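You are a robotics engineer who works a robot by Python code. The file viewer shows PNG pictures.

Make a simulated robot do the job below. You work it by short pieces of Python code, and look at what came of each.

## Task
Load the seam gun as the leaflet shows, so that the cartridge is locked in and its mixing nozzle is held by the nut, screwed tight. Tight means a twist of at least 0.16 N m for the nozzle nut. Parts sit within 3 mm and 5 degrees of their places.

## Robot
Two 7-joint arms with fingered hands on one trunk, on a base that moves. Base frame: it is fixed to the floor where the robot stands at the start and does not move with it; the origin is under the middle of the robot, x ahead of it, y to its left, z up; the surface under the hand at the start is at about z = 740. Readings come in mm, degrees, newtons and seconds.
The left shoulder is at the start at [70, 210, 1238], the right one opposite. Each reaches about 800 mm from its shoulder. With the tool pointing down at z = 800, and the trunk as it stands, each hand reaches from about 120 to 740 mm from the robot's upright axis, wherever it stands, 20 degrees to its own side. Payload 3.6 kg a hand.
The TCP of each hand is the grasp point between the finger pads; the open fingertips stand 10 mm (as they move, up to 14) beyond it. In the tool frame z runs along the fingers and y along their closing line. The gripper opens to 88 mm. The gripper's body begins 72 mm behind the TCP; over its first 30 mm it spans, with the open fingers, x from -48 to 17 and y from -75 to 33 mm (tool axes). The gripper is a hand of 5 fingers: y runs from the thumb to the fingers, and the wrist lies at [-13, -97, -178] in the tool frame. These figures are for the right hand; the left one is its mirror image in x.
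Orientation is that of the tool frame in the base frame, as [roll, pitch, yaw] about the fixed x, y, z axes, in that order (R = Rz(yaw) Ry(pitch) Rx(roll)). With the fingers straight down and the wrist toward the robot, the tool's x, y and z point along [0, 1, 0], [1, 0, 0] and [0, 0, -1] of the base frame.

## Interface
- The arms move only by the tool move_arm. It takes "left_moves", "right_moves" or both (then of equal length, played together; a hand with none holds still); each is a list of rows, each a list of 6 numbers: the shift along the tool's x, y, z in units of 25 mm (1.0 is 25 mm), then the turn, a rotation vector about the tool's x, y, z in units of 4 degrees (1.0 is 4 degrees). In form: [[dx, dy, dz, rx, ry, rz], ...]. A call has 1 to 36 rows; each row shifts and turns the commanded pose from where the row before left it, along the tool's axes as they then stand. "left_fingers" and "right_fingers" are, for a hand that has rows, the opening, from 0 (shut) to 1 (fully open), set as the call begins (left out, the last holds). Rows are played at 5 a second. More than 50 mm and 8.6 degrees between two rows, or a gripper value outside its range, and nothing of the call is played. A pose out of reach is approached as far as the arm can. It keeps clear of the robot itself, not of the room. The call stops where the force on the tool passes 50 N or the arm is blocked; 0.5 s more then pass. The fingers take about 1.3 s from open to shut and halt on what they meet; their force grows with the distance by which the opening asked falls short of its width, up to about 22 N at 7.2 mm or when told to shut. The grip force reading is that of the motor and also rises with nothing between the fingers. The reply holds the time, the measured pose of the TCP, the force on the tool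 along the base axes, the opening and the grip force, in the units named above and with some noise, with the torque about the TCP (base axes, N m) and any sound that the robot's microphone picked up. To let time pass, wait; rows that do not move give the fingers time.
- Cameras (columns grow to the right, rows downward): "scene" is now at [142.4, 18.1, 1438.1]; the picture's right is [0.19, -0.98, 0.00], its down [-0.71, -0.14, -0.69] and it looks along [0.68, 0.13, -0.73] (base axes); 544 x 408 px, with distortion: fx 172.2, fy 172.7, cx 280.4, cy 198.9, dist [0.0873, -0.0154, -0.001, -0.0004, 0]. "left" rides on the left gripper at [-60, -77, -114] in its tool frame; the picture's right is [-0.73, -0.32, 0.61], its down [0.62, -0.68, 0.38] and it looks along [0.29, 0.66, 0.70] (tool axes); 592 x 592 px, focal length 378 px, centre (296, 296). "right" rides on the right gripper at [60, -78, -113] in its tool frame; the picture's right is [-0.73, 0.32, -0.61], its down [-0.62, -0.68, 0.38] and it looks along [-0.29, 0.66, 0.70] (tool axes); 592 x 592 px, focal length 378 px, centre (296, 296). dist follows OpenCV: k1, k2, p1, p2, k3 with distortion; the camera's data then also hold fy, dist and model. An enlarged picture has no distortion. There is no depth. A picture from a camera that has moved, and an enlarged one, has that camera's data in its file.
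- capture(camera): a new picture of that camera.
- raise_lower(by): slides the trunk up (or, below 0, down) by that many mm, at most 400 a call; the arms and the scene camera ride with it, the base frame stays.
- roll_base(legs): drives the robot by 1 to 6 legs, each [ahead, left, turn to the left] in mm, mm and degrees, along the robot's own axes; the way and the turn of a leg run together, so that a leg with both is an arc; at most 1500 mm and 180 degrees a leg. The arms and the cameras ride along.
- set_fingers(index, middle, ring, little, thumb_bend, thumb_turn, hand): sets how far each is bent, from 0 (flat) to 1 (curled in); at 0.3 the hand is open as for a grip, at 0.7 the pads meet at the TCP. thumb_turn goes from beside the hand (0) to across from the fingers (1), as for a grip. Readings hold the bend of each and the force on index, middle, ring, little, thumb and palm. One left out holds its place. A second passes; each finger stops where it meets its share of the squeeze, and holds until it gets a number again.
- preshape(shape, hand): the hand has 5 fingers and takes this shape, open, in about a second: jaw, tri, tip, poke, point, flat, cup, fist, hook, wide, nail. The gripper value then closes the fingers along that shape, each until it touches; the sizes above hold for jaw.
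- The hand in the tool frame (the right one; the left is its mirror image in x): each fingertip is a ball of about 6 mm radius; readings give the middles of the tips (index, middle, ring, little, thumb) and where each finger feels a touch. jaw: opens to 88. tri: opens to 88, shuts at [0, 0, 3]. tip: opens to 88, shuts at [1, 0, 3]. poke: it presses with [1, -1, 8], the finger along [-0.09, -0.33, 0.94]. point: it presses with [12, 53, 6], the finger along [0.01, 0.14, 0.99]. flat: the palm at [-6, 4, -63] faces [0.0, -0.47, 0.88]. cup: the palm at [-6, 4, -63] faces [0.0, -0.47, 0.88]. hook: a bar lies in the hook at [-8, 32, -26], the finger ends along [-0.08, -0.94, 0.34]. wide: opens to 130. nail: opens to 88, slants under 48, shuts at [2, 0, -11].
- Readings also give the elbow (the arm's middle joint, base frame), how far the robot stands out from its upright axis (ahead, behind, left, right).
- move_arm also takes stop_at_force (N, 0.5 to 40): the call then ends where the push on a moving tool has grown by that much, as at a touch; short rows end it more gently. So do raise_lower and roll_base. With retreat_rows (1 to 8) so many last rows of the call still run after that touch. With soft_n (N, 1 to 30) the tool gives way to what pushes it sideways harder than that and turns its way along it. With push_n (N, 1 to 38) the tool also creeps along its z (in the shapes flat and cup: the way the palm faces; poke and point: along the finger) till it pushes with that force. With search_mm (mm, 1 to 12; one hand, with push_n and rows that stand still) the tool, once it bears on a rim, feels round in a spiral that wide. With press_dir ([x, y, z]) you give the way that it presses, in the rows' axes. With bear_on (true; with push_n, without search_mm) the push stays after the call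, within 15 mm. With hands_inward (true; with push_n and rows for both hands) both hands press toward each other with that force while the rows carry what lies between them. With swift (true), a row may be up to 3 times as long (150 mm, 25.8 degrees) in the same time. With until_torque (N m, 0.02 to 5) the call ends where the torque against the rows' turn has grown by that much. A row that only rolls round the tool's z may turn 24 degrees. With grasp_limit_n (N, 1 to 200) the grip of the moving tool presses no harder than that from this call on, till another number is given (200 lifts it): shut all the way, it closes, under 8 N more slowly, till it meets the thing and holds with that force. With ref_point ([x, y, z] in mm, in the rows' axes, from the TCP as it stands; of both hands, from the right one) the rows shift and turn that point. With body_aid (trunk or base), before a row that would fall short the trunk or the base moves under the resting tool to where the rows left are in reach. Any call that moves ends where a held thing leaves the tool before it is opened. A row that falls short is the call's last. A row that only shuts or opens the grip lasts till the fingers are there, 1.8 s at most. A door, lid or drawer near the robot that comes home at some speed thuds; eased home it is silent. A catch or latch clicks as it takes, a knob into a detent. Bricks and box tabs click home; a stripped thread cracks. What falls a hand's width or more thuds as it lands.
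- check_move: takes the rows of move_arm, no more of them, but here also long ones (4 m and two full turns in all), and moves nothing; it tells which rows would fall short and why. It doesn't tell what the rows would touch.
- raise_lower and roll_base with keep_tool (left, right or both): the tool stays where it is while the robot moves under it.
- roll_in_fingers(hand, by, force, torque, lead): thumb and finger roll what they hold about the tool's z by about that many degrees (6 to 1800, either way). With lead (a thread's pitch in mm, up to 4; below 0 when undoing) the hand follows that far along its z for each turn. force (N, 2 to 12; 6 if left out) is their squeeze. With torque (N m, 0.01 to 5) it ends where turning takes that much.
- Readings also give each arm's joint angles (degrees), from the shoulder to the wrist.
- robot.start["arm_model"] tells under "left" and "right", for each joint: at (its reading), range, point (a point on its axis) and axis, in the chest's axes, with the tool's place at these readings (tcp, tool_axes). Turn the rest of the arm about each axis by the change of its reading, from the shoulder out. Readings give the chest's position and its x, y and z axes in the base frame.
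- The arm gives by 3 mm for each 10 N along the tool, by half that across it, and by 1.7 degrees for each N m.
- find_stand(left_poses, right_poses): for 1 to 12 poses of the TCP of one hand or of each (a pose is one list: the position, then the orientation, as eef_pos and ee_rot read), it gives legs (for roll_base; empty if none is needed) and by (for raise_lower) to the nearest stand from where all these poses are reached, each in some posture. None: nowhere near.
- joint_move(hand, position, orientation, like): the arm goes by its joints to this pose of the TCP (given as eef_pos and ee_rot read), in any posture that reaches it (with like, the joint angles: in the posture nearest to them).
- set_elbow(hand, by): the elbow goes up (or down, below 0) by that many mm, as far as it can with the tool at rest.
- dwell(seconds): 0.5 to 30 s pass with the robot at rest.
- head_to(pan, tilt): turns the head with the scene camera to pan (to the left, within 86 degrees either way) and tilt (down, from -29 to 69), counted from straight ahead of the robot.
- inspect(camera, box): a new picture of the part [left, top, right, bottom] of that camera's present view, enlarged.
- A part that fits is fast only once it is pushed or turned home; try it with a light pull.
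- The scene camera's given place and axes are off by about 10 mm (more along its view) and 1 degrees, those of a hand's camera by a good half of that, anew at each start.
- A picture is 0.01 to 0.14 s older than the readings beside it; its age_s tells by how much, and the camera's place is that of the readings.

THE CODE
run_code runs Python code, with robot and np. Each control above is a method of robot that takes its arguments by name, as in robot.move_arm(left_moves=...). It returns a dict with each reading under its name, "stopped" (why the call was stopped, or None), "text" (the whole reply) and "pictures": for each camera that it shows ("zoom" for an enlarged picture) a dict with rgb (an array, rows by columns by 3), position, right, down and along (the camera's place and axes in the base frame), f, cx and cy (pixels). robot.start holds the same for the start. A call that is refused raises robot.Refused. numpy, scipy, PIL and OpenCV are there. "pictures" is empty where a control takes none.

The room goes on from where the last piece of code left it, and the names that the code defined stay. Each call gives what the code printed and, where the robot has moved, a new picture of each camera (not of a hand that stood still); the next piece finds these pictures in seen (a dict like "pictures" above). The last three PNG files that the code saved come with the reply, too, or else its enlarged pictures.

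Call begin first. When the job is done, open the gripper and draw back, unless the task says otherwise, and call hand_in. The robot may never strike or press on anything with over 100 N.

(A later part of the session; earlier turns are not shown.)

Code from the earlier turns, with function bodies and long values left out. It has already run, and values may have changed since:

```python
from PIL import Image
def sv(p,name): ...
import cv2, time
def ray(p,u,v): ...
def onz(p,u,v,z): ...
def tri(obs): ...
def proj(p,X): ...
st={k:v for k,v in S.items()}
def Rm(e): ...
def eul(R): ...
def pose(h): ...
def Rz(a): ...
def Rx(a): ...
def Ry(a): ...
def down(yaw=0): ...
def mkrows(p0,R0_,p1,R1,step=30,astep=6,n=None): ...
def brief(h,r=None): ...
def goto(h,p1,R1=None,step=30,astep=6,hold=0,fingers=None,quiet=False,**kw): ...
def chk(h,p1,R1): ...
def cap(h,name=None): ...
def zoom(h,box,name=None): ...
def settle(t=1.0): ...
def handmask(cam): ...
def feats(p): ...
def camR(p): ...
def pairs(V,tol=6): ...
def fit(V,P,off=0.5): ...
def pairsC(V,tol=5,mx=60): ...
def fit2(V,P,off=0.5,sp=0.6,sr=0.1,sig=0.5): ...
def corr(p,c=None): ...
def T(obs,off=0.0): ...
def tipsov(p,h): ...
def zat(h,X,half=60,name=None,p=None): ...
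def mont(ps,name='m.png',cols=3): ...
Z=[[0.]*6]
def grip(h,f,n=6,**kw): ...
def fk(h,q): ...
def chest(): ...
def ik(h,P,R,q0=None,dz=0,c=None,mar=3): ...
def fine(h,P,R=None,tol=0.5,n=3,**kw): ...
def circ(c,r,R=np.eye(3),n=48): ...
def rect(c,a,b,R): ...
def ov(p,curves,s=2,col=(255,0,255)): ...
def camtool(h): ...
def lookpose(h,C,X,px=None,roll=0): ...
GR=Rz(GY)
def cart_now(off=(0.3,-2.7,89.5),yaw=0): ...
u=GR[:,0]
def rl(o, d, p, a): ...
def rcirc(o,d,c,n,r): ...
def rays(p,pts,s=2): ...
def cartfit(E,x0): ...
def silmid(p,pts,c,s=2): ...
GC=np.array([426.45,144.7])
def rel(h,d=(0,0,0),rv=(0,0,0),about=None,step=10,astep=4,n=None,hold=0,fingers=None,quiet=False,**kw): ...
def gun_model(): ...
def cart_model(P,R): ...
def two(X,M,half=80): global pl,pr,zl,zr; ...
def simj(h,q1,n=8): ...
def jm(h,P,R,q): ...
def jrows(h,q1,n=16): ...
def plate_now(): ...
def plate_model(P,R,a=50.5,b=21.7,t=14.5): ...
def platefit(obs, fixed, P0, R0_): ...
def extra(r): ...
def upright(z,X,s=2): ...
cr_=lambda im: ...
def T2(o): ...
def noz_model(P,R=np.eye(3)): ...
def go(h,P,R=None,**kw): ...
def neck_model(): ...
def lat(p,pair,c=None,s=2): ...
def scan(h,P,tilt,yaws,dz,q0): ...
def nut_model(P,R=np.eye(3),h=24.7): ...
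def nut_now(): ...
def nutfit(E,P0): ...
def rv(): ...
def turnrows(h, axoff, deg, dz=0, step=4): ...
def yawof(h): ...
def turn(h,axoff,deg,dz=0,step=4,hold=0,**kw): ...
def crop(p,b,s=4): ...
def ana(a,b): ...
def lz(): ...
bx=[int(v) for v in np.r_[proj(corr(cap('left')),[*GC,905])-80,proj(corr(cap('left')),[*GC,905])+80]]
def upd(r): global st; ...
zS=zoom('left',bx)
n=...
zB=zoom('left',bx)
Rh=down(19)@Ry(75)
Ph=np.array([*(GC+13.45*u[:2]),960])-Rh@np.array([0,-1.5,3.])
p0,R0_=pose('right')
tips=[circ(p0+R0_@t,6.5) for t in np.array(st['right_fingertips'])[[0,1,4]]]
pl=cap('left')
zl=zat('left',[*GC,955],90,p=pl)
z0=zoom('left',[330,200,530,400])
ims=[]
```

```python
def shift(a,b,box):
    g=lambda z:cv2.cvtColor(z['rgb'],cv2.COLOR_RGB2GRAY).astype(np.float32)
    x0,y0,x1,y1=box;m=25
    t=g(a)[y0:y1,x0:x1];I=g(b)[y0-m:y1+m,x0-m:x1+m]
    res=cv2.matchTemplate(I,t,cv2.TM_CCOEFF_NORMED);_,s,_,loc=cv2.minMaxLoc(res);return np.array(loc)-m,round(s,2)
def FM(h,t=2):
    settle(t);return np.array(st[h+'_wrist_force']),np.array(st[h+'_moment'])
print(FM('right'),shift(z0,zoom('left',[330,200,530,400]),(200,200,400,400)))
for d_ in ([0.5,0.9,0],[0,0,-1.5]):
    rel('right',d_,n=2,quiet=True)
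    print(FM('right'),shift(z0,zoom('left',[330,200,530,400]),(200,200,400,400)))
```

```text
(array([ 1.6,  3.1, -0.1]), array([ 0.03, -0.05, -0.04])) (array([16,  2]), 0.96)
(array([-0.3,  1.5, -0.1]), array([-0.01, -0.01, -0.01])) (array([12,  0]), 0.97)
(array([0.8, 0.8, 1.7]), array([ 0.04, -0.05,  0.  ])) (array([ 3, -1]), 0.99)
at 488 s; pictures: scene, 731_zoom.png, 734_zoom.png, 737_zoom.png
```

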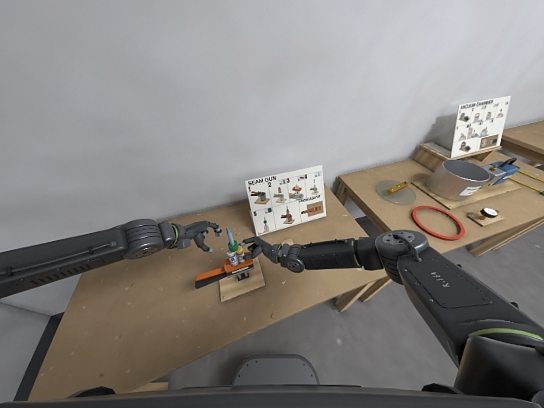

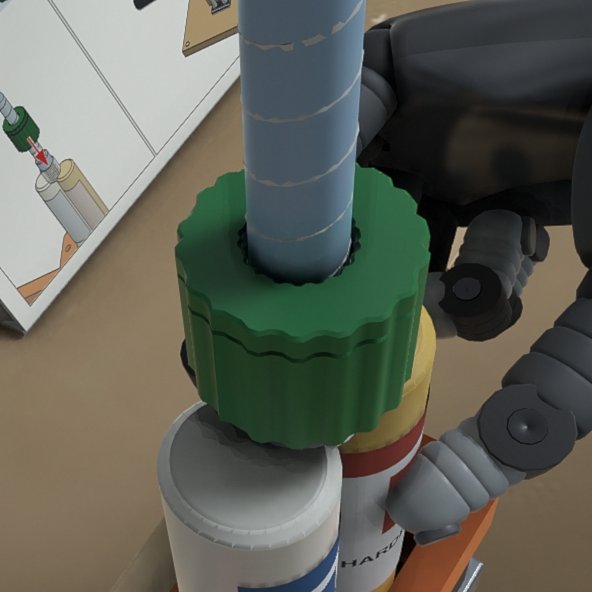

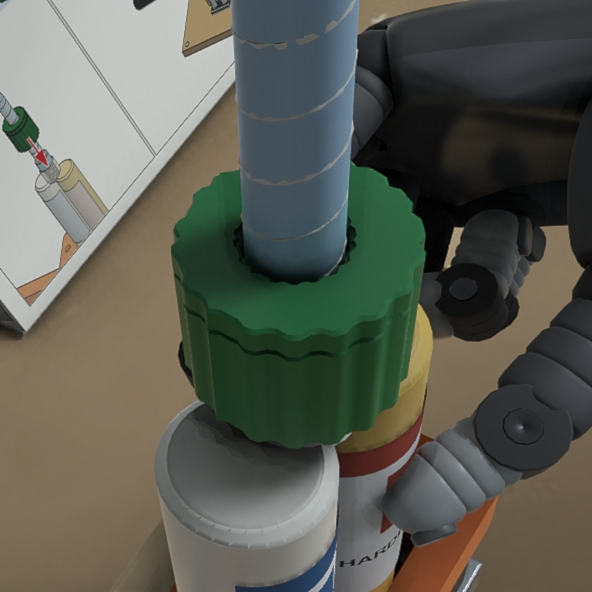

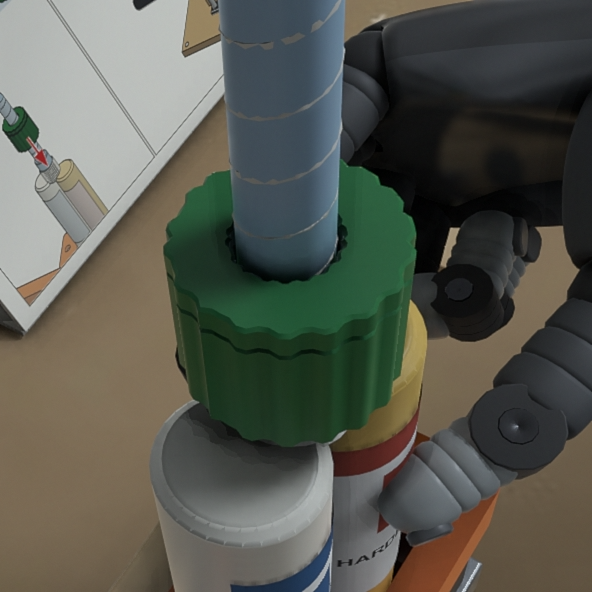

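```python
rel('right',[0.2,0.2,-1.2],n=2,quiet=True)
print(FM('right'),shift(z0,zoom('left',[330,200,530,400]),(200,200,400,400)))
Rl=down(-10)@Ry(-25)
# grip centre in the tool frame, from the touch points
GCt=np.array([-0.5,0.0,3.0])
go('left',np.array([426.3,144.7,1018])-Rl@GCt,Rl,step=8,astep=1,stop_at_force=2.5); settle(0.5)
def lz():
    z=zoom('left',[210,280,370,440]); z['yaw']=yawof('left'); return z
TR=[lz()]
for i in range(3):
    turn('left',GCt,-27,0,step=5,hold=2,stop_at_force=3); TR.append(lz())
mont(TR,cols=2); print(FM('right',0.5))
```

```text
(array([-1. ,  0.4,  5.2]), array([-0.01, -0.03, -0.03])) (array([ 1, -1]), 0.98)
left t 494.1 pos [426.9, 145.4, 1018.9] rot [179.7, 24.9, 79.6] F [-1.1, 0.5, -0.2] M [0.02, 0.0, 0.03] w 44.6 g 0.0 ff [0.0, 0.0, 0.0, 0.0, 0.0, 0.1] stop None
yaw -37.2 pos [427.1, 144.8, 1020.6] F [-0.5, 0.2, -0.4] M [-0.04, -0.02, 0.0] w 44.6 ff [0.0, 0.0, 0.0, 0.0, 0.1, 0.0] []
yaw -63.9 pos [427.5, 145.2, 1020.3] F [0.8, -0.7, -0.6] M [0.02, 0.03, 0.01] w 44.6 ff [0.0, 0.1, 0.0, 0.0, 0.1, 0.0] []
yaw -90.8 pos [427.4, 143.8, 1020.3] F [-0.8, 0.0, 0.2] M [0.0, -0.02, 0.0] w 44.6 ff [0.0, 0.0, 0.0, 0.0, 0.1, 0.0] []
(array([-0.9,  0.9,  5.3]), array([-0.01, -0.01, -0.02]))
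at 501 s; pictures: scene, left, m.png
```

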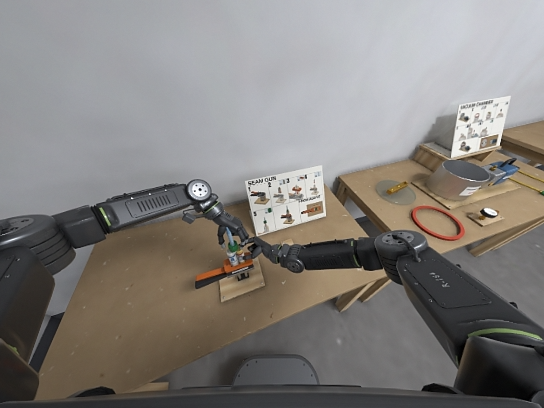

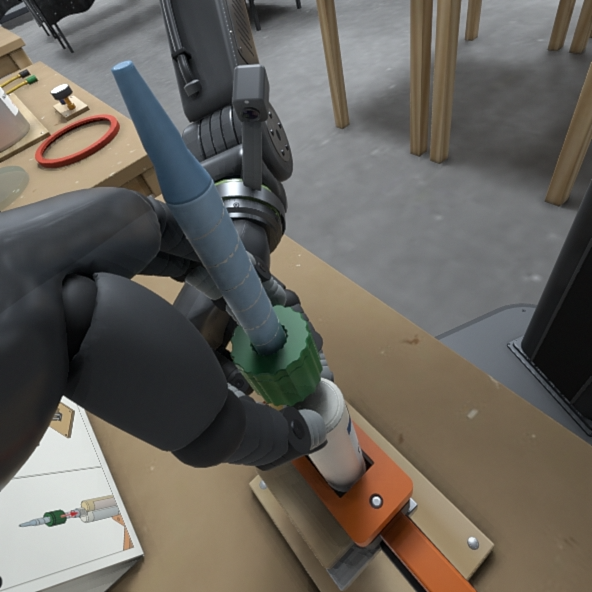

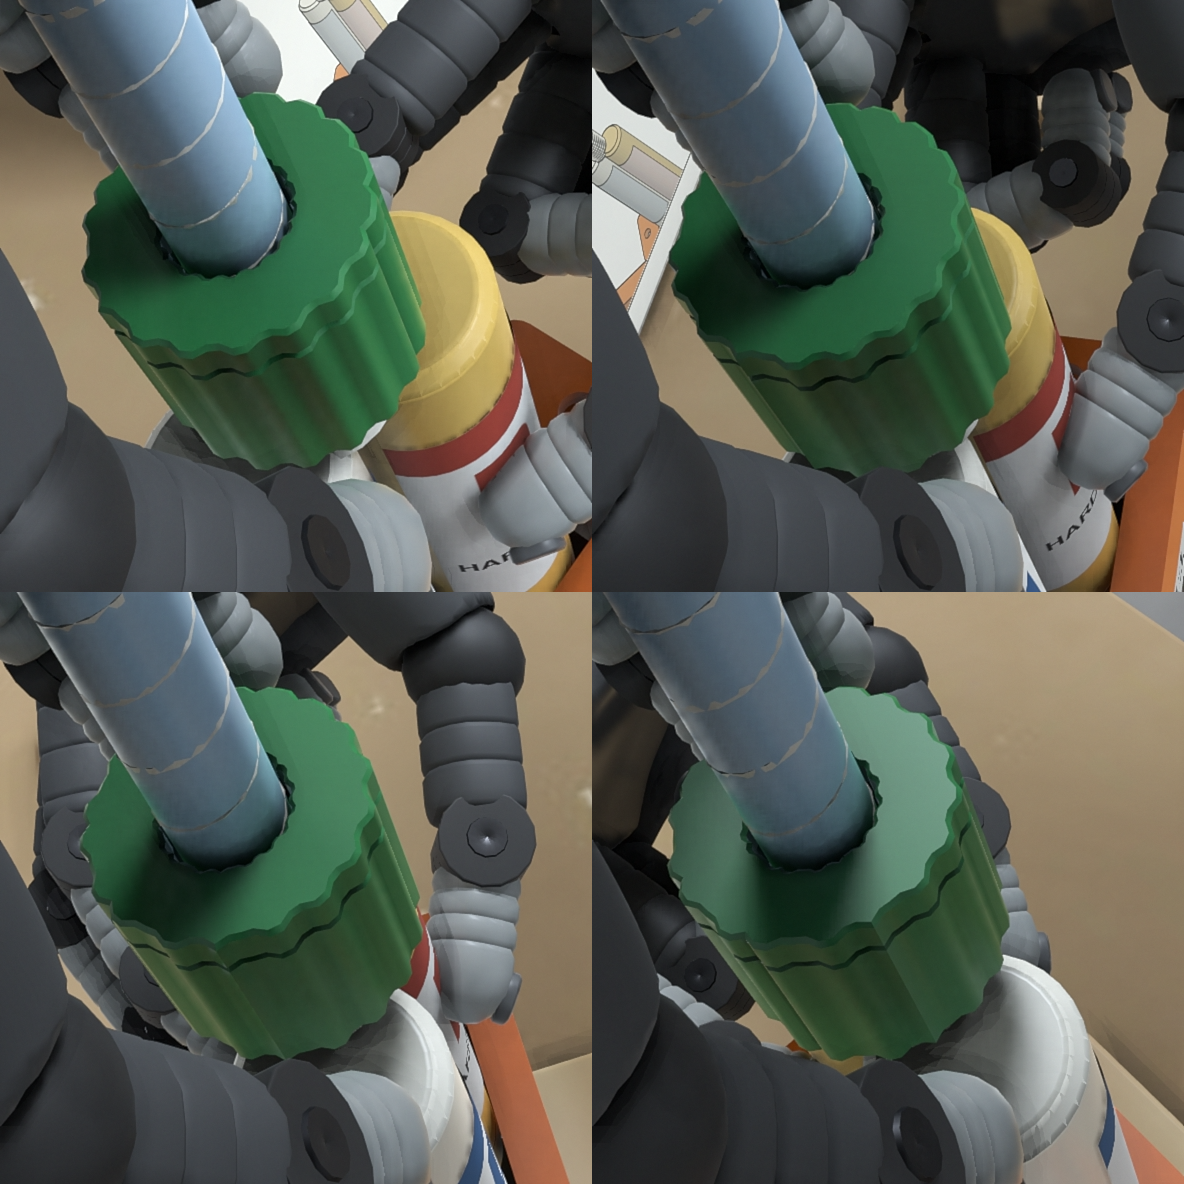

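```python
def both(tag=''):
    print(tag,'L F',st['left_wrist_force'],'M',st['left_moment'],'| R F',st['right_wrist_force'],'M',st['right_moment'])
RB=[100,190,270,360]
def rz(): return zoom('right',RB)
turn('left',GCt,80,0,step=7,hold=1,stop_at_force=4)
zr0=rz();ims=[zr0]
r=grip('left',0.38,3)
r=grip('left',0.0,6,grasp_limit_n=6); settle(1); both('grip'); print(r.get('left_touch'),r['left_finger forces'])
print(shift(zr0,rz(),(330,380,560,560)))
rel('left',[0,0,-1.0],n=1,hold=3,quiet=True); both('push')
for i in range(4):
    r=turn('left',GCt,-20,-0.12,step=4,hold=3,until_torque=0.1); both(); z=rz(); ims.append(z); print(shift(zr0,z,(380,400,560,560)))
    if r['stopped'] or 'heard' in r['text']: break
mont(ims)
```

```text
yaw -10.9 pos [426.1, 147.1, 1020.0] F [0.1, 0.5, -0.7] M [-0.03, 0.02, -0.02] w 44.6 ff [0.0, 0.0, 0.0, 0.0, 0.0, 0.0] []
grip L F [0.2, 0.2, -0.2] M [-0.02, 0.02, 0.05] | R F [-0.5, 0.6, 4.7] M [-0.01, -0.01, 0.01]
[[-7.7, 15.3, 3.3], [4.6, 13.6, 4.8], None, None, [0.6, -13.9, 2.7]] [2.3, 2.3, 0.0, 0.1, 4.1, 0.0]
(array([0, 0]), 1.0)
push L F [0.5, -0.6, 0.7] M [0.0, 0.0, 0.07] | R F [-0.1, 1.5, 6.3] M [0.03, 0.01, -0.02]
yaw -30.9 pos [427.1, 146.1, 1019.5] F [-0.3, 0.8, 1.9] M [0.0, -0.01, 0.05] w 25.2 ff [3.0, 2.8, 0.1, 0.1, 5.4, 0.0] []
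 L F [-0.3, 0.8, 1.9] M [0.0, -0.01, 0.05] | R F [-0.9, 0.1, 4.6] M [-0.01, 0.0, -0.03]
(array([0, 0]), 1.0)
yaw -50.8 pos [427.6, 145.6, 1019.3] F [1.3, -0.7, 1.7] M [0.0, 0.0, 0.06] w 25.4 ff [3.5, 3.1, 0.0, 0.0, 4.9, 0.0] []
 L F [1.3, -0.7, 1.7] M [0.0, 0.0, 0.06] | R F [-0.5, 1.7, 4.8] M [0.03, 0.04, 0.02]
(array([-2,  1]), 0.99)
yaw -70.8 pos [427.9, 145.0, 1020.1] F [3.1, -1.5, 2.0] M [-0.04, -0.02, 0.07] w 25.4 ff [3.4, 3.6, 0.0, 0.0, 4.7, 0.0] []
 L F [3.1, -1.5, 2.0] M [-0.04, -0.02, 0.07] | R F [-0.8, 1.1, 3.9] M [-0.02, 0.02, -0.02]
(array([-7,  3]), 0.98)
yaw -90.8 pos [429.1, 144.6, 1020.7] F [2.3, -3.2, 2.4] M [-0.02, 0.0, 0.04] w 24.3 ff [3.9, 3.6, 0.0, 0.0, 4.5, 0.0] []
 L F [2.3, -3.2, 2.4] M [-0.02, 0.0, 0.04] | R F [-0.5, 1.7, 2.3] M [0.02, 0.0, 0.01]
(array([-11,   1]), 0.96)
at 516 s; pictures: scene, left, m.png
```

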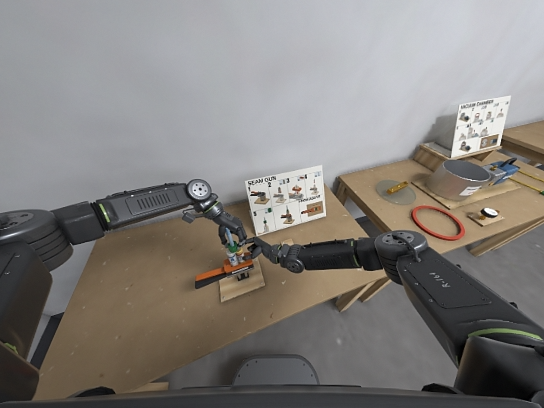

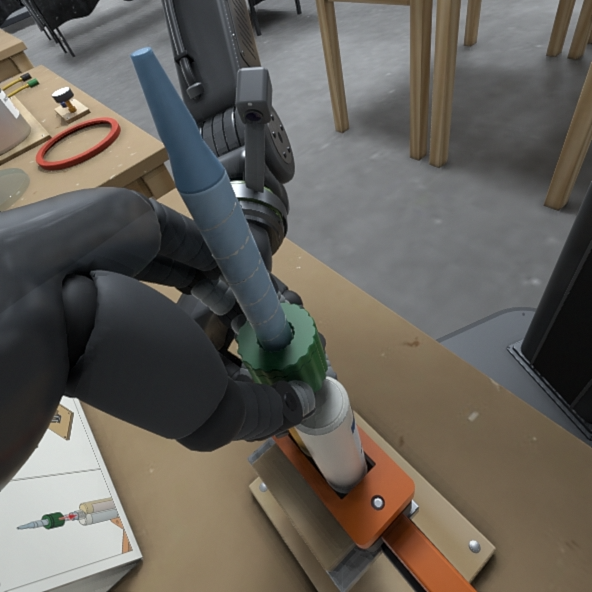

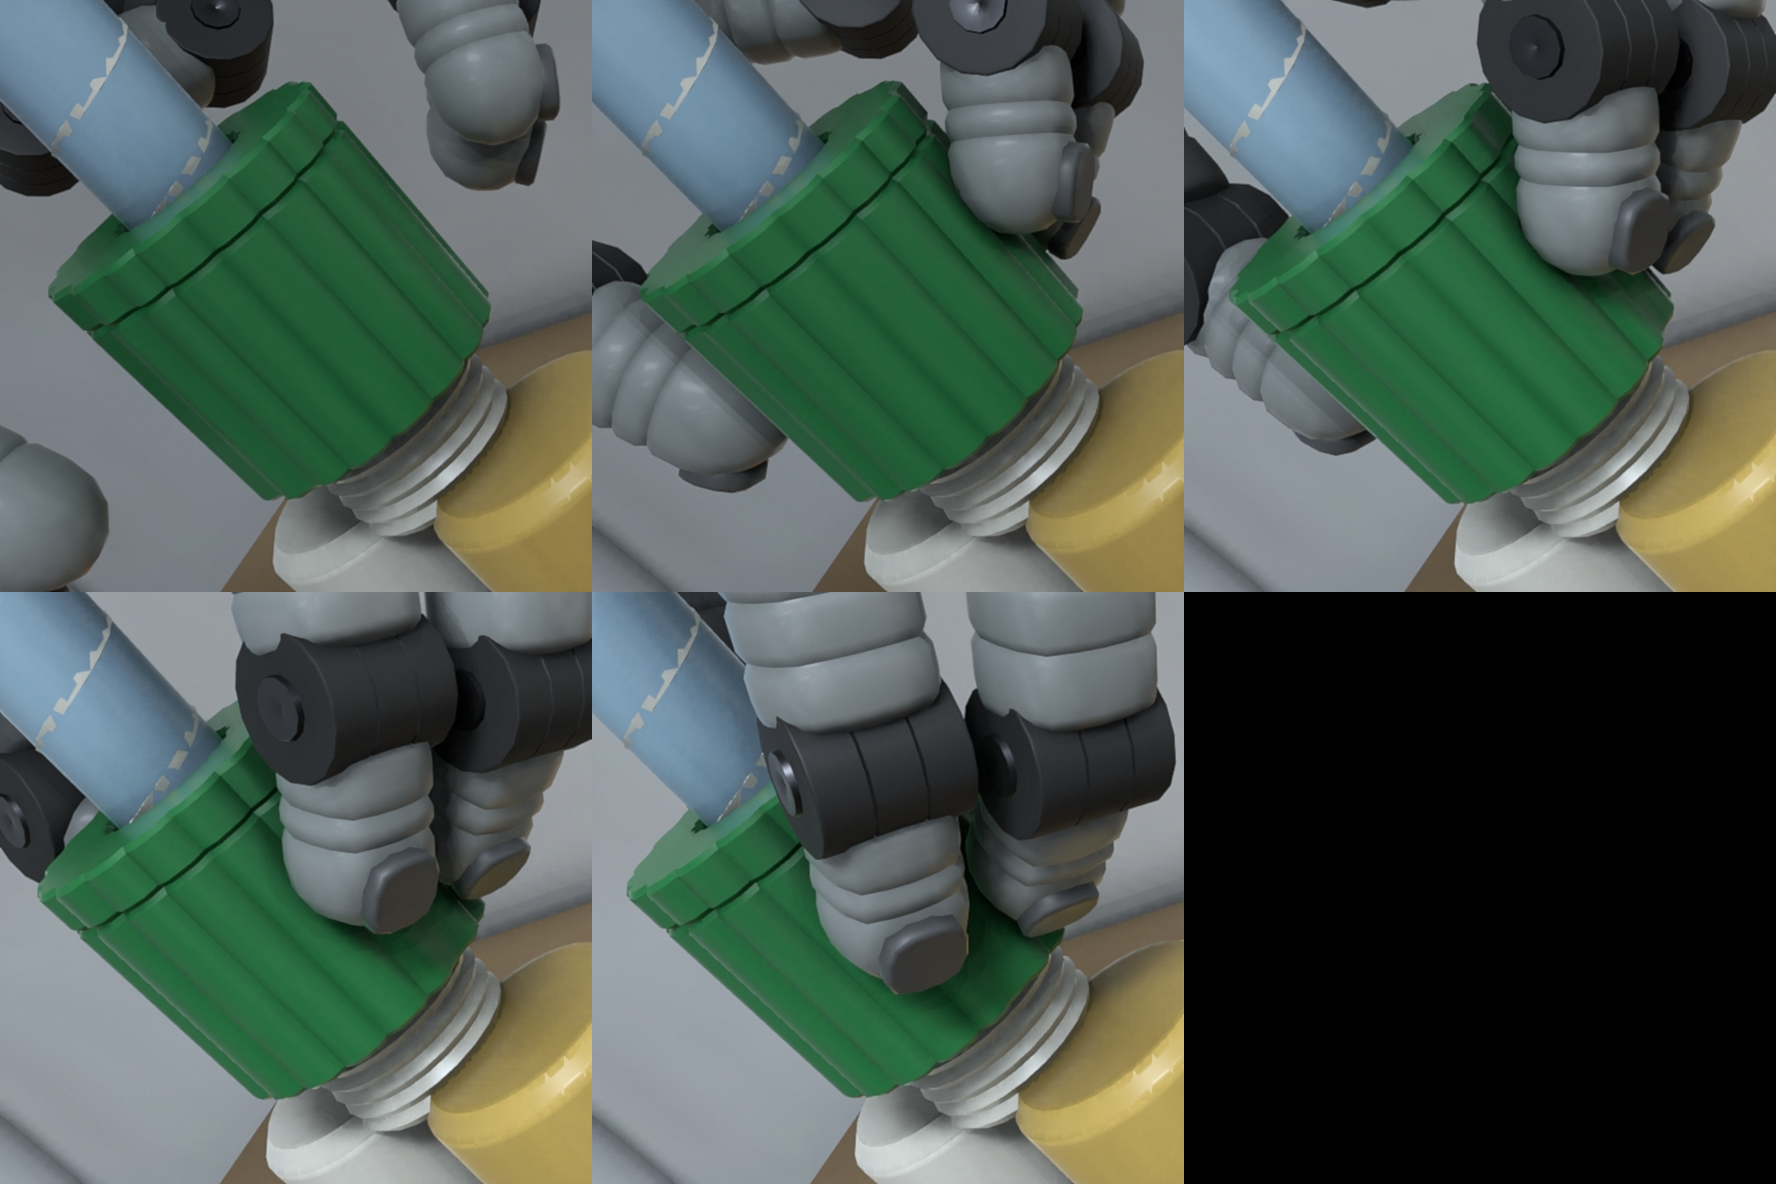

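```python
LOG=[];acc=np.zeros(3)
def qturn(deg,dz=0,d=(0,0,0),step=4,hold=3,**kw):
    h='left';p0,R0_=pose(h);c=p0+R0_@GCt;n=int(np.ceil(abs(deg)/step));rows=[];pp,RR=p0,R0_
    for i in range(1,n+1):
        Q=Rz(deg*i/n);p1=c+Q@(p0-c)+(np.array(d)+[0,0,dz])*i/n;R1=Q@R0_
        rows+=mkrows(pp,RR,p1,R1,n=1);pp,RR=p1,R1
    r=upd(robot.move_arm(left_moves=rows+Z*hold,**kw))
    if 'out of reach' in r['text']: extra(r); raise RuntimeError('reach')
    return r
def release_return(y0=-10):
    global acc
    grip('left',0.38,3); r=grip('left',0.5,1)
    r=qturn(y0-yawof('left'),d=-acc,step=7,hold=1,stop_at_force=4); acc=np.zeros(3)
    if r['stopped']: extra(r); raise RuntimeError('stopped on return')
def shift_l(d):
    global acc
    rel('left',d,n=1,hold=2,quiet=True); acc=acc+np.array(d)
def stroke(lim=6,sub=23,nsub=3,ut=0.1,mmax=0.11):
    global acc
    grip('left',0.38,2); r=grip('left',0.0,5,grasp_limit_n=lim)
    shift_l([0,0,-1.0]);out=[];flag=None
    for i in range(nsub):
        F_=np.array(st['left_wrist_force']);d=np.zeros(3)
        if np.linalg.norm(F_[:2])>1.0: d[:2]=np.clip(0.35*F_[:2],-1,1)
        if F_[2]<0.5: d[2]=-0.4
        r=qturn(-sub,-2*sub/360,d,until_torque=ut); acc=acc+d
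        out.append((round(yawof('left')),st['left_wrist_force'],st['left_moment'][2]))
        if r['stopped'] or 'heard' in r['text'] or st['left_moment'][2]>mmax: flag=(r['stopped'],'heard' in r['text'],st['left_moment'][2]);break
    print(out,'R',st['right_wrist_force'],'ff',st['left_finger forces'][:2],st['left_finger forces'][4],'pos',st['left_eef_pos'],flag or '')
    LOG.append(out);return flag
acc=np.array([0,0,-1.0]);ims=[]
for k in range(3):
    release_return(); ims.append(rz())
    f=stroke()
    if f: break
if not f: release_return(); ims.append(rz())
mont(ims,cols=2)
```

```text
!!! heard: pop at 530.4
[(-33, [2.7, 1.3, 1.8], 0.07), (-56, [1.7, -1.2, 0.5], 0.0)] R [-2.1, 1.3, 1.2] ff [3.6, 3.3] 4.4 pos [428.8, 146.2, 1019.3] (None, True, 0.0)
at 530 s; pictures: scene, left, m.png
```

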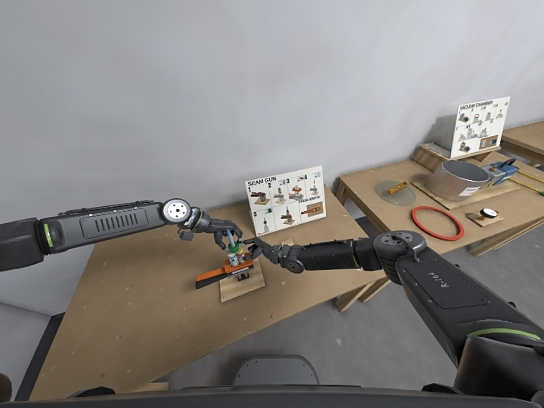

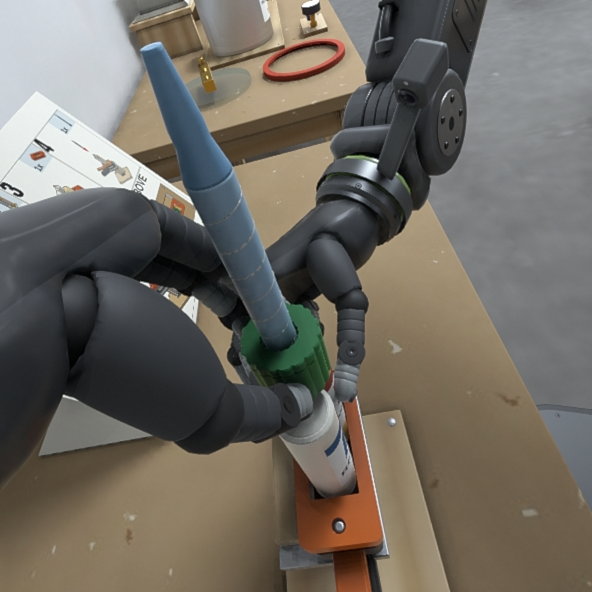

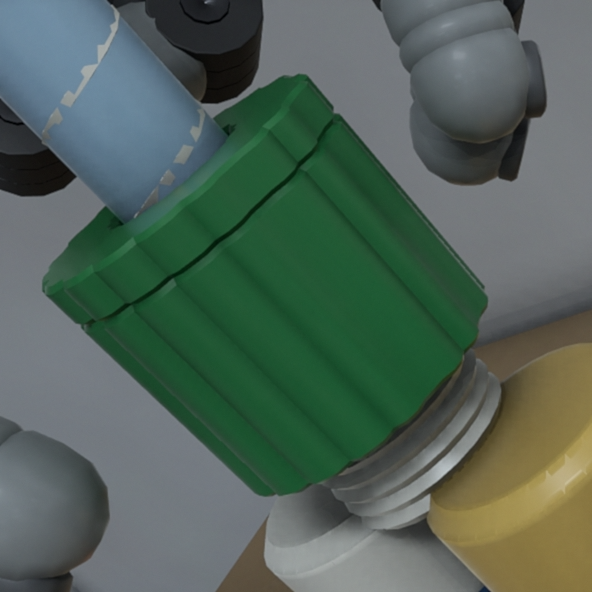

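```python
print(brief('left')); print(brief('right'))
```

```text
left t 530.4 pos [428.8, 146.2, 1019.3] rot [178.6, 25.6, 33.2] F [1.7, -1.2, 0.5] M [-0.03, 0.01, 0.0] w 24.0 g 5.8 ff [3.6, 3.3, 0.1, 0.1, 4.4, 0.0] stop None
None
right t 530.4 pos [432.0, 131.9, 957.9] rot [179.3, -75.0, 109.6] F [-2.1, 1.3, 1.2] M [-0.01, -0.03, -0.01] w 18.3 g 11.8 ff [4.2, 5.8, 0.0, 0.0, 11.6, 0.0] stop None
None
at 530 s; pictures: none, as the robot has not moved
```

```python
pl=cap('left'); pr=cap('right'); 
ps=robot.capture(camera='scene')['pictures']['scene']
mont([pl,pr],cols=2)
Image.fromarray(ps['rgb']).resize((1088,816),Image.LANCZOS).save('s.png')
```

```text
at 530 s; pictures: m.png, s.png
```

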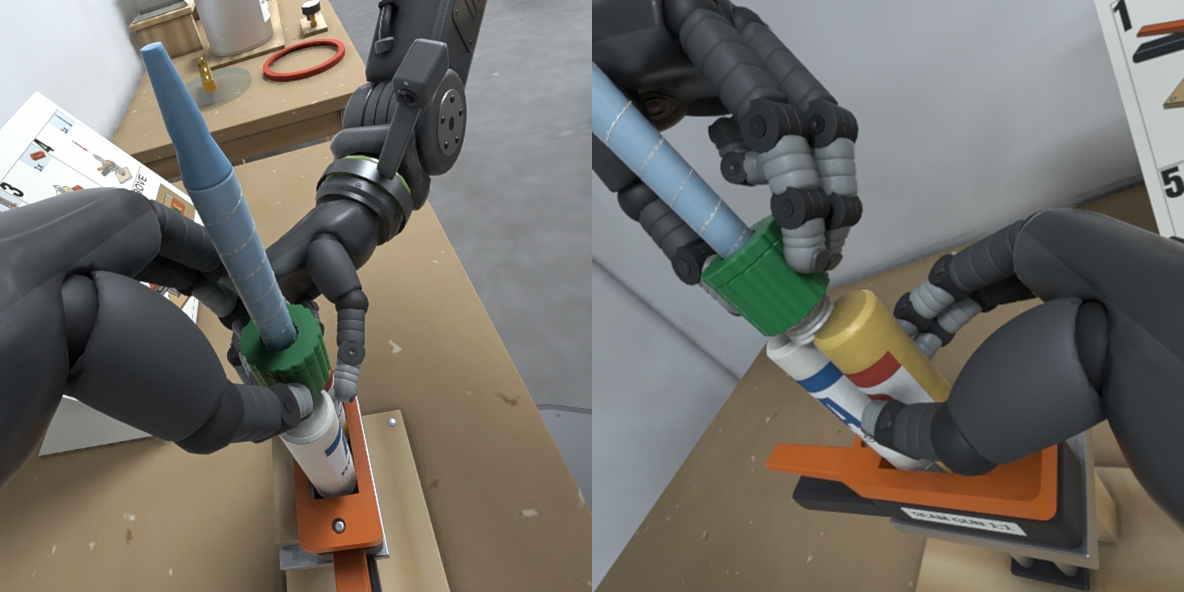

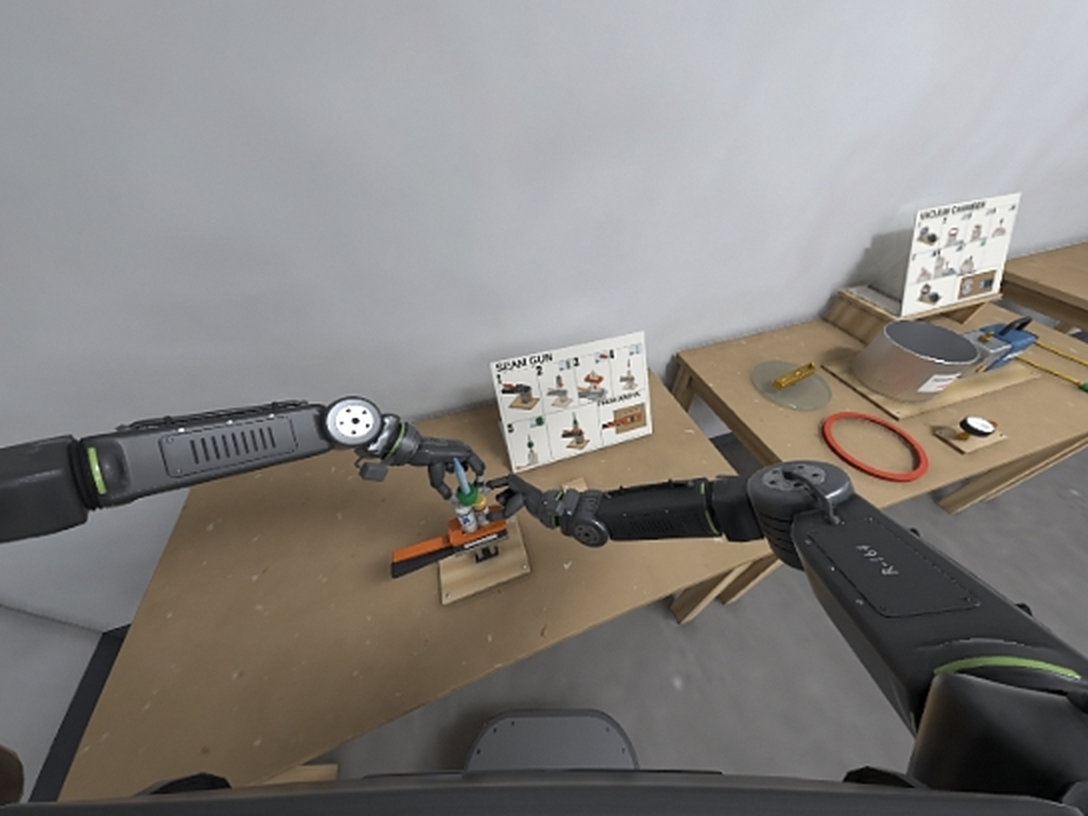

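```python
print('acc',acc)
release_return(-10); brief('left')
PL0,RL0=pose('left'); print('nut axis by hand',PL0+RL0@GCt)
rel('left',[10,60,5],step=8,hold=1,stop_at_force=4)
grip('right',0.40,3); grip('right',0.55,2); brief('right')
u=GR[:,0]; vv=np.array([-u[1],u[0],0]); print(u,vv)
rel('right',75*u+[0,0,15],step=10,hold=1,stop_at_force=4)
```

```text
acc [ 0.94  0.45 -1.  ]
left t 534.9 pos [427.4, 146.6, 1019.2] rot [178.8, 25.1, 79.6] F [-0.6, -0.5, 1.1] M [0.0, 0.03, 0.0] w 41.7 g 0.0 ff [0.1, 0.1, 0.0, 0.0, 0.0, 0.0] stop None
nut axis by hand [ 427.15  144.89 1016.7 ]
left t 537.8 pos [435.8, 207.2, 1024.6] rot [178.8, 25.1, 79.6] F [-0.7, 0.7, 0.7] M [0.0, 0.01, 0.0] w 41.7 g 0.0 ff [0.1, 0.0, 0.0, 0.0, 0.1, 0.1] stop None
right t 540.3 pos [432.6, 129.8, 957.0] rot [179.6, -75.0, 109.3] F [-0.5, 0.0, 0.3] M [0.02, 0.03, 0.01] w 46.6 g 0.0 ff [0.0, 0.0, 0.1, 0.0, 0.0, 0.0] stop None
[ 0.33 -0.95 -0.  ] [0.95 0.33 0.  ]
right t 543.8 pos [457.3, 59.4, 973.9] rot [179.3, -74.9, 109.6] F [-0.1, -0.9, -0.2] M [0.03, -0.01, 0.01] w 46.6 g 0.0 ff [0.0, 0.0, 0.1, 0.0, 0.0, 0.0] stop None
at 544 s; pictures: scene, right, left
```

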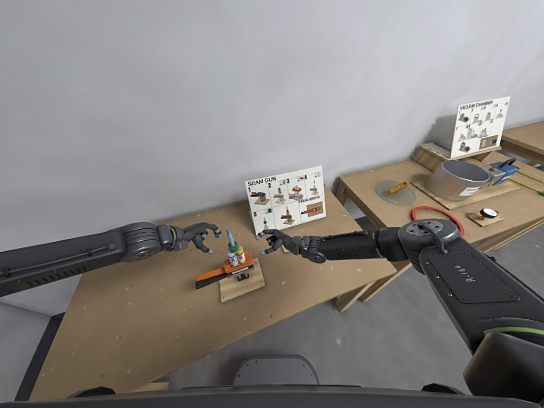

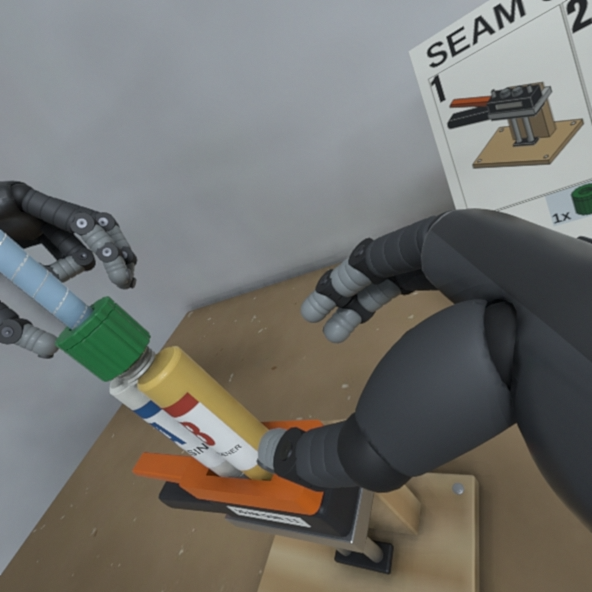

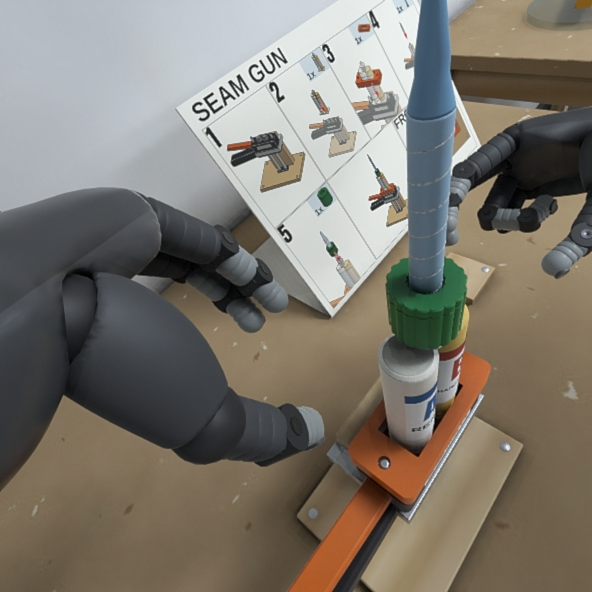

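```python
Rp2=down(19)@Ry(28); Pp=np.array([*(np.array(GC)[:2]+38*u[:2]),902.5])-Rp2@np.array([0,-1,3]); print(Pp)
rel('right',20*u,step=10,quiet=True)
go('right',Pp+60*u+[0,0,40],Rp2,step=10,astep=5,fingers=0.72,stop_at_force=5)
go('right',Pp+45*u+[0,0,25],Rp2,step=8,stop_at_force=4)
go('right',Pp,Rp2,step=5,stop_at_force=3)
brief('right')
```

```text
[440.23 107.76 905.15]
right t 547.2 pos [458.5, 52.7, 944.7] rot [-179.9, -28.2, 109.0] F [-0.4, 0.3, -0.7] M [0.01, -0.02, 0.01] w 63.1 g 0.0 ff [0.0, 0.0, 0.1, 0.0, 0.0, 0.0] stop None
right t 548.5 pos [456.2, 65.5, 928.2] rot [-179.9, -28.2, 109.1] F [0.1, -0.6, 0.0] M [0.02, 0.01, -0.04] w 63.1 g 0.0 ff [0.0, 0.0, 0.0, 0.1, 0.0, 0.0] stop None
right t 551.1 pos [442.2, 106.7, 907.2] rot [180.0, -27.4, 108.8] F [0.0, -0.7, -0.2] M [-0.01, -0.02, -0.02] w 63.1 g 0.0 ff [0.0, 0.0, 0.0, 0.0, 0.1, 0.0] stop None
right t 551.1 pos [442.2, 106.7, 907.2] rot [180.0, -27.4, 108.8] F [0.0, -0.7, -0.2] M [-0.01, -0.02, -0.02] w 63.1 g 0.0 ff [0.0, 0.0, 0.0, 0.0, 0.1, 0.0] stop None
at 551 s; pictures: scene, right
```

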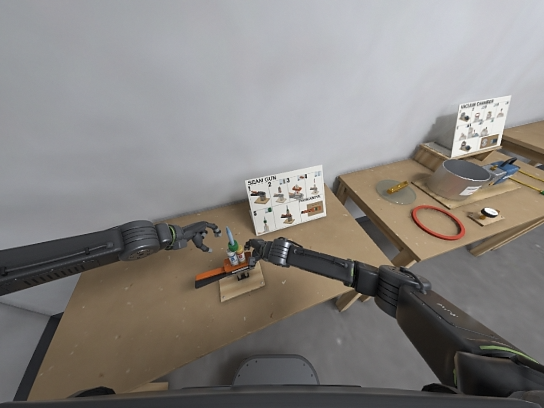

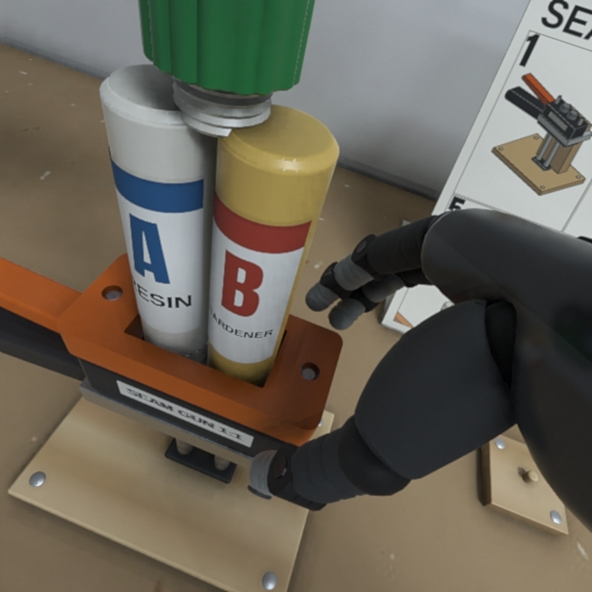

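```python
go('right',Pp,Rp2,step=3)
grip('right',0.0,8,grasp_limit_n=5); brief('right')
grip('right',0.0,3,grasp_limit_n=10); brief('right')
XB=np.array([*(np.array(GC)[:2]+40.8*u[:2]),908])
pa=cap('left')
za=zat('left',np.array([*(np.array(GC)[:2]),905]),half=110)
F0,M0=FM('right',1); print(F0,M0)
for i in range(3):
    r=rel('right',[0,0,1.5],hold=3)
    if st['right_wrist_force'][2]<-2.8: break
zb=zat('left',np.array([*(np.array(GC)[:2]),905]),half=110)
mont([za,zb,ana(za,zb)])
```

```text
right t 552.0 pos [438.7, 107.4, 904.2] rot [179.9, -28.2, 109.4] F [0.6, 0.1, -0.1] M [0.02, -0.01, -0.04] w 63.1 g 0.0 ff [0.1, 0.1, 0.0, 0.0, 0.0, 0.1] stop None
right t 554.7 pos [438.8, 107.4, 904.2] rot [180.0, -28.2, 109.3] F [2.3, 1.6, -0.1] M [0.0, 0.02, -0.02] w 39.9 g 4.7 ff [3.3, 3.0, 0.1, 0.0, 3.8, 0.0] stop None
right t 555.5 pos [438.7, 107.5, 904.2] rot [179.9, -28.2, 109.4] F [2.2, 1.2, -0.4] M [-0.01, -0.04, 0.0] w 39.1 g 10.2 ff [5.2, 5.3, 0.1, 0.0, 7.9, 0.1] stop None
[2.8 1.8 0.3] [ 0.02 -0.03 -0.06]
right t 557.4 pos [438.5, 108.6, 905.4] rot [179.9, -28.2, 109.4] F [3.7, 1.3, -0.8] M [0.04, 0.0, -0.04] w 38.4 g 9.5 ff [5.6, 5.7, 0.1, 0.0, 7.6, 0.0] stop None
right t 558.3 pos [439.0, 108.1, 906.1] rot [179.9, -28.1, 109.4] F [3.8, 2.3, -2.1] M [-0.01, 0.02, 0.0] w 38.4 g 10.2 ff [5.6, 5.8, 0.0, 0.0, 7.4, 0.0] stop None
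right t 559.2 pos [438.3, 108.2, 908.4] rot [180.0, -28.1, 109.3] F [3.9, 1.4, -2.0] M [-0.03, -0.06, -0.02] w 38.4 g 9.4 ff [5.6, 5.9, 0.0, 0.0, 7.5, 0.0] stop None
Traceback (most recent call last):
  File "code108", line 12, in <module>
    mont([za,zb,ana(za,zb)])
                ~~~^^^^^^^
  File "code90", line 6, in ana
    g1=cv2.cvtColor(a,cv2.COLOR_RGB2GRAY);g2=cv2.cvtColor(b,cv2.COLOR_RGB2GRAY);return np.dstack([g1,g2,g2])
cv2.error: OpenCV(4.12.0) :-1: error: (-5:Bad argument) in function 'cvtColor'
> Overload resolution failed:
>  - src is not a numpy array, neither a scalar
>  - Expected Ptr<cv::UMat> for argument 'src'
at 559 s; pictures: scene, right, 805_zoom.png, 811_zoom.png
```

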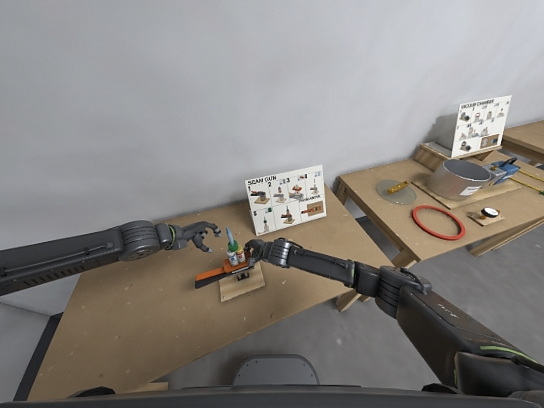

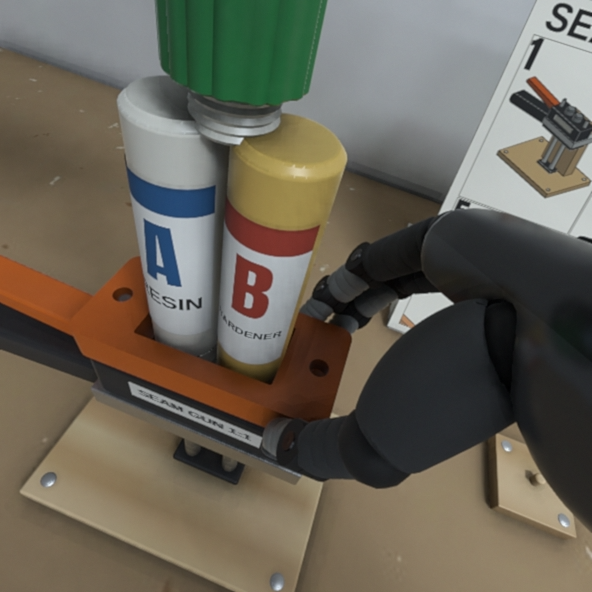

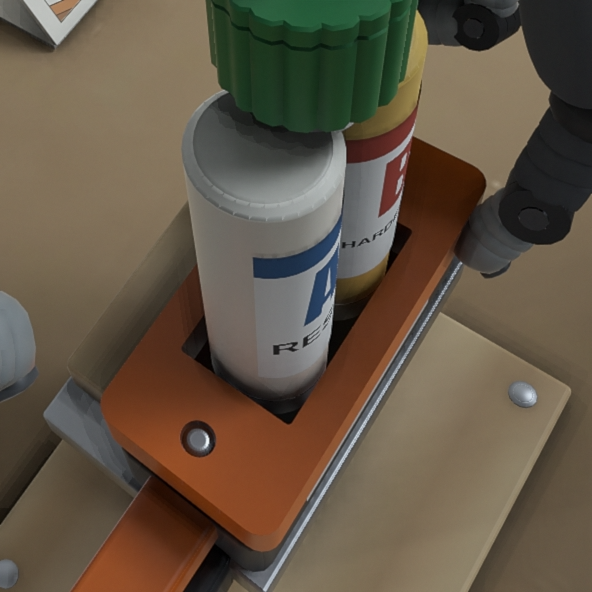

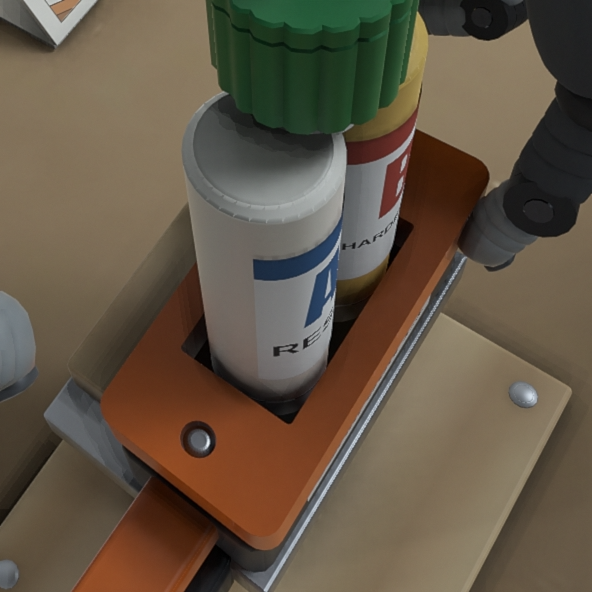

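```python
rel('right',1.5*vv+[0,0,0.3],hold=3)
for i in range(6):
    r=rel('right',[0,0,-1.8],hold=3)
    if 'heard' in r['text'] or st['right_wrist_force'][2]>7: break
zc=zat('left',np.array([*(np.array(GC)[:2]),905]),half=110)
mont([za,zc,ana(za['rgb'],zc['rgb'])])
```

```text
right t 560.1 pos [439.6, 107.2, 908.1] rot [180.0, -28.2, 109.3] F [1.0, -0.2, -0.9] M [-0.01, -0.02, 0.01] w 38.3 g 10.1 ff [4.6, 5.0, 0.1, 0.0, 9.3, 0.0] stop None
right t 561.0 pos [440.1, 108.1, 907.1] rot [180.0, -28.2, 109.3] F [-0.3, 0.1, 0.1] M [-0.02, 0.02, -0.01] w 38.1 g 9.9 ff [4.6, 5.1, 0.0, 0.0, 9.4, 0.0] stop None
right t 561.9 pos [440.7, 107.7, 905.3] rot [180.0, -28.2, 109.3] F [0.8, 0.1, 0.3] M [0.03, -0.01, -0.02] w 38.0 g 9.9 ff [4.5, 5.0, 0.0, 0.1, 9.5, 0.0] stop None
right t 562.8 pos [440.0, 108.3, 903.8] rot [179.9, -28.2, 109.4] F [-0.3, 0.0, 1.5] M [0.03, -0.04, 0.01] w 38.0 g 9.7 ff [4.5, 4.8, 0.0, 0.1, 9.1, 0.0] stop None
   !!! heard: snap at 563.7
right t 563.7 pos [440.2, 108.4, 903.4] rot [179.8, -28.4, 109.4] F [0.2, -1.0, 5.5] M [0.03, -0.01, 0.0] w 37.9 g 9.9 ff [4.6, 5.1, 0.0, 0.0, 9.3, 0.0] stop None
at 564 s; pictures: scene, right, m.png
```

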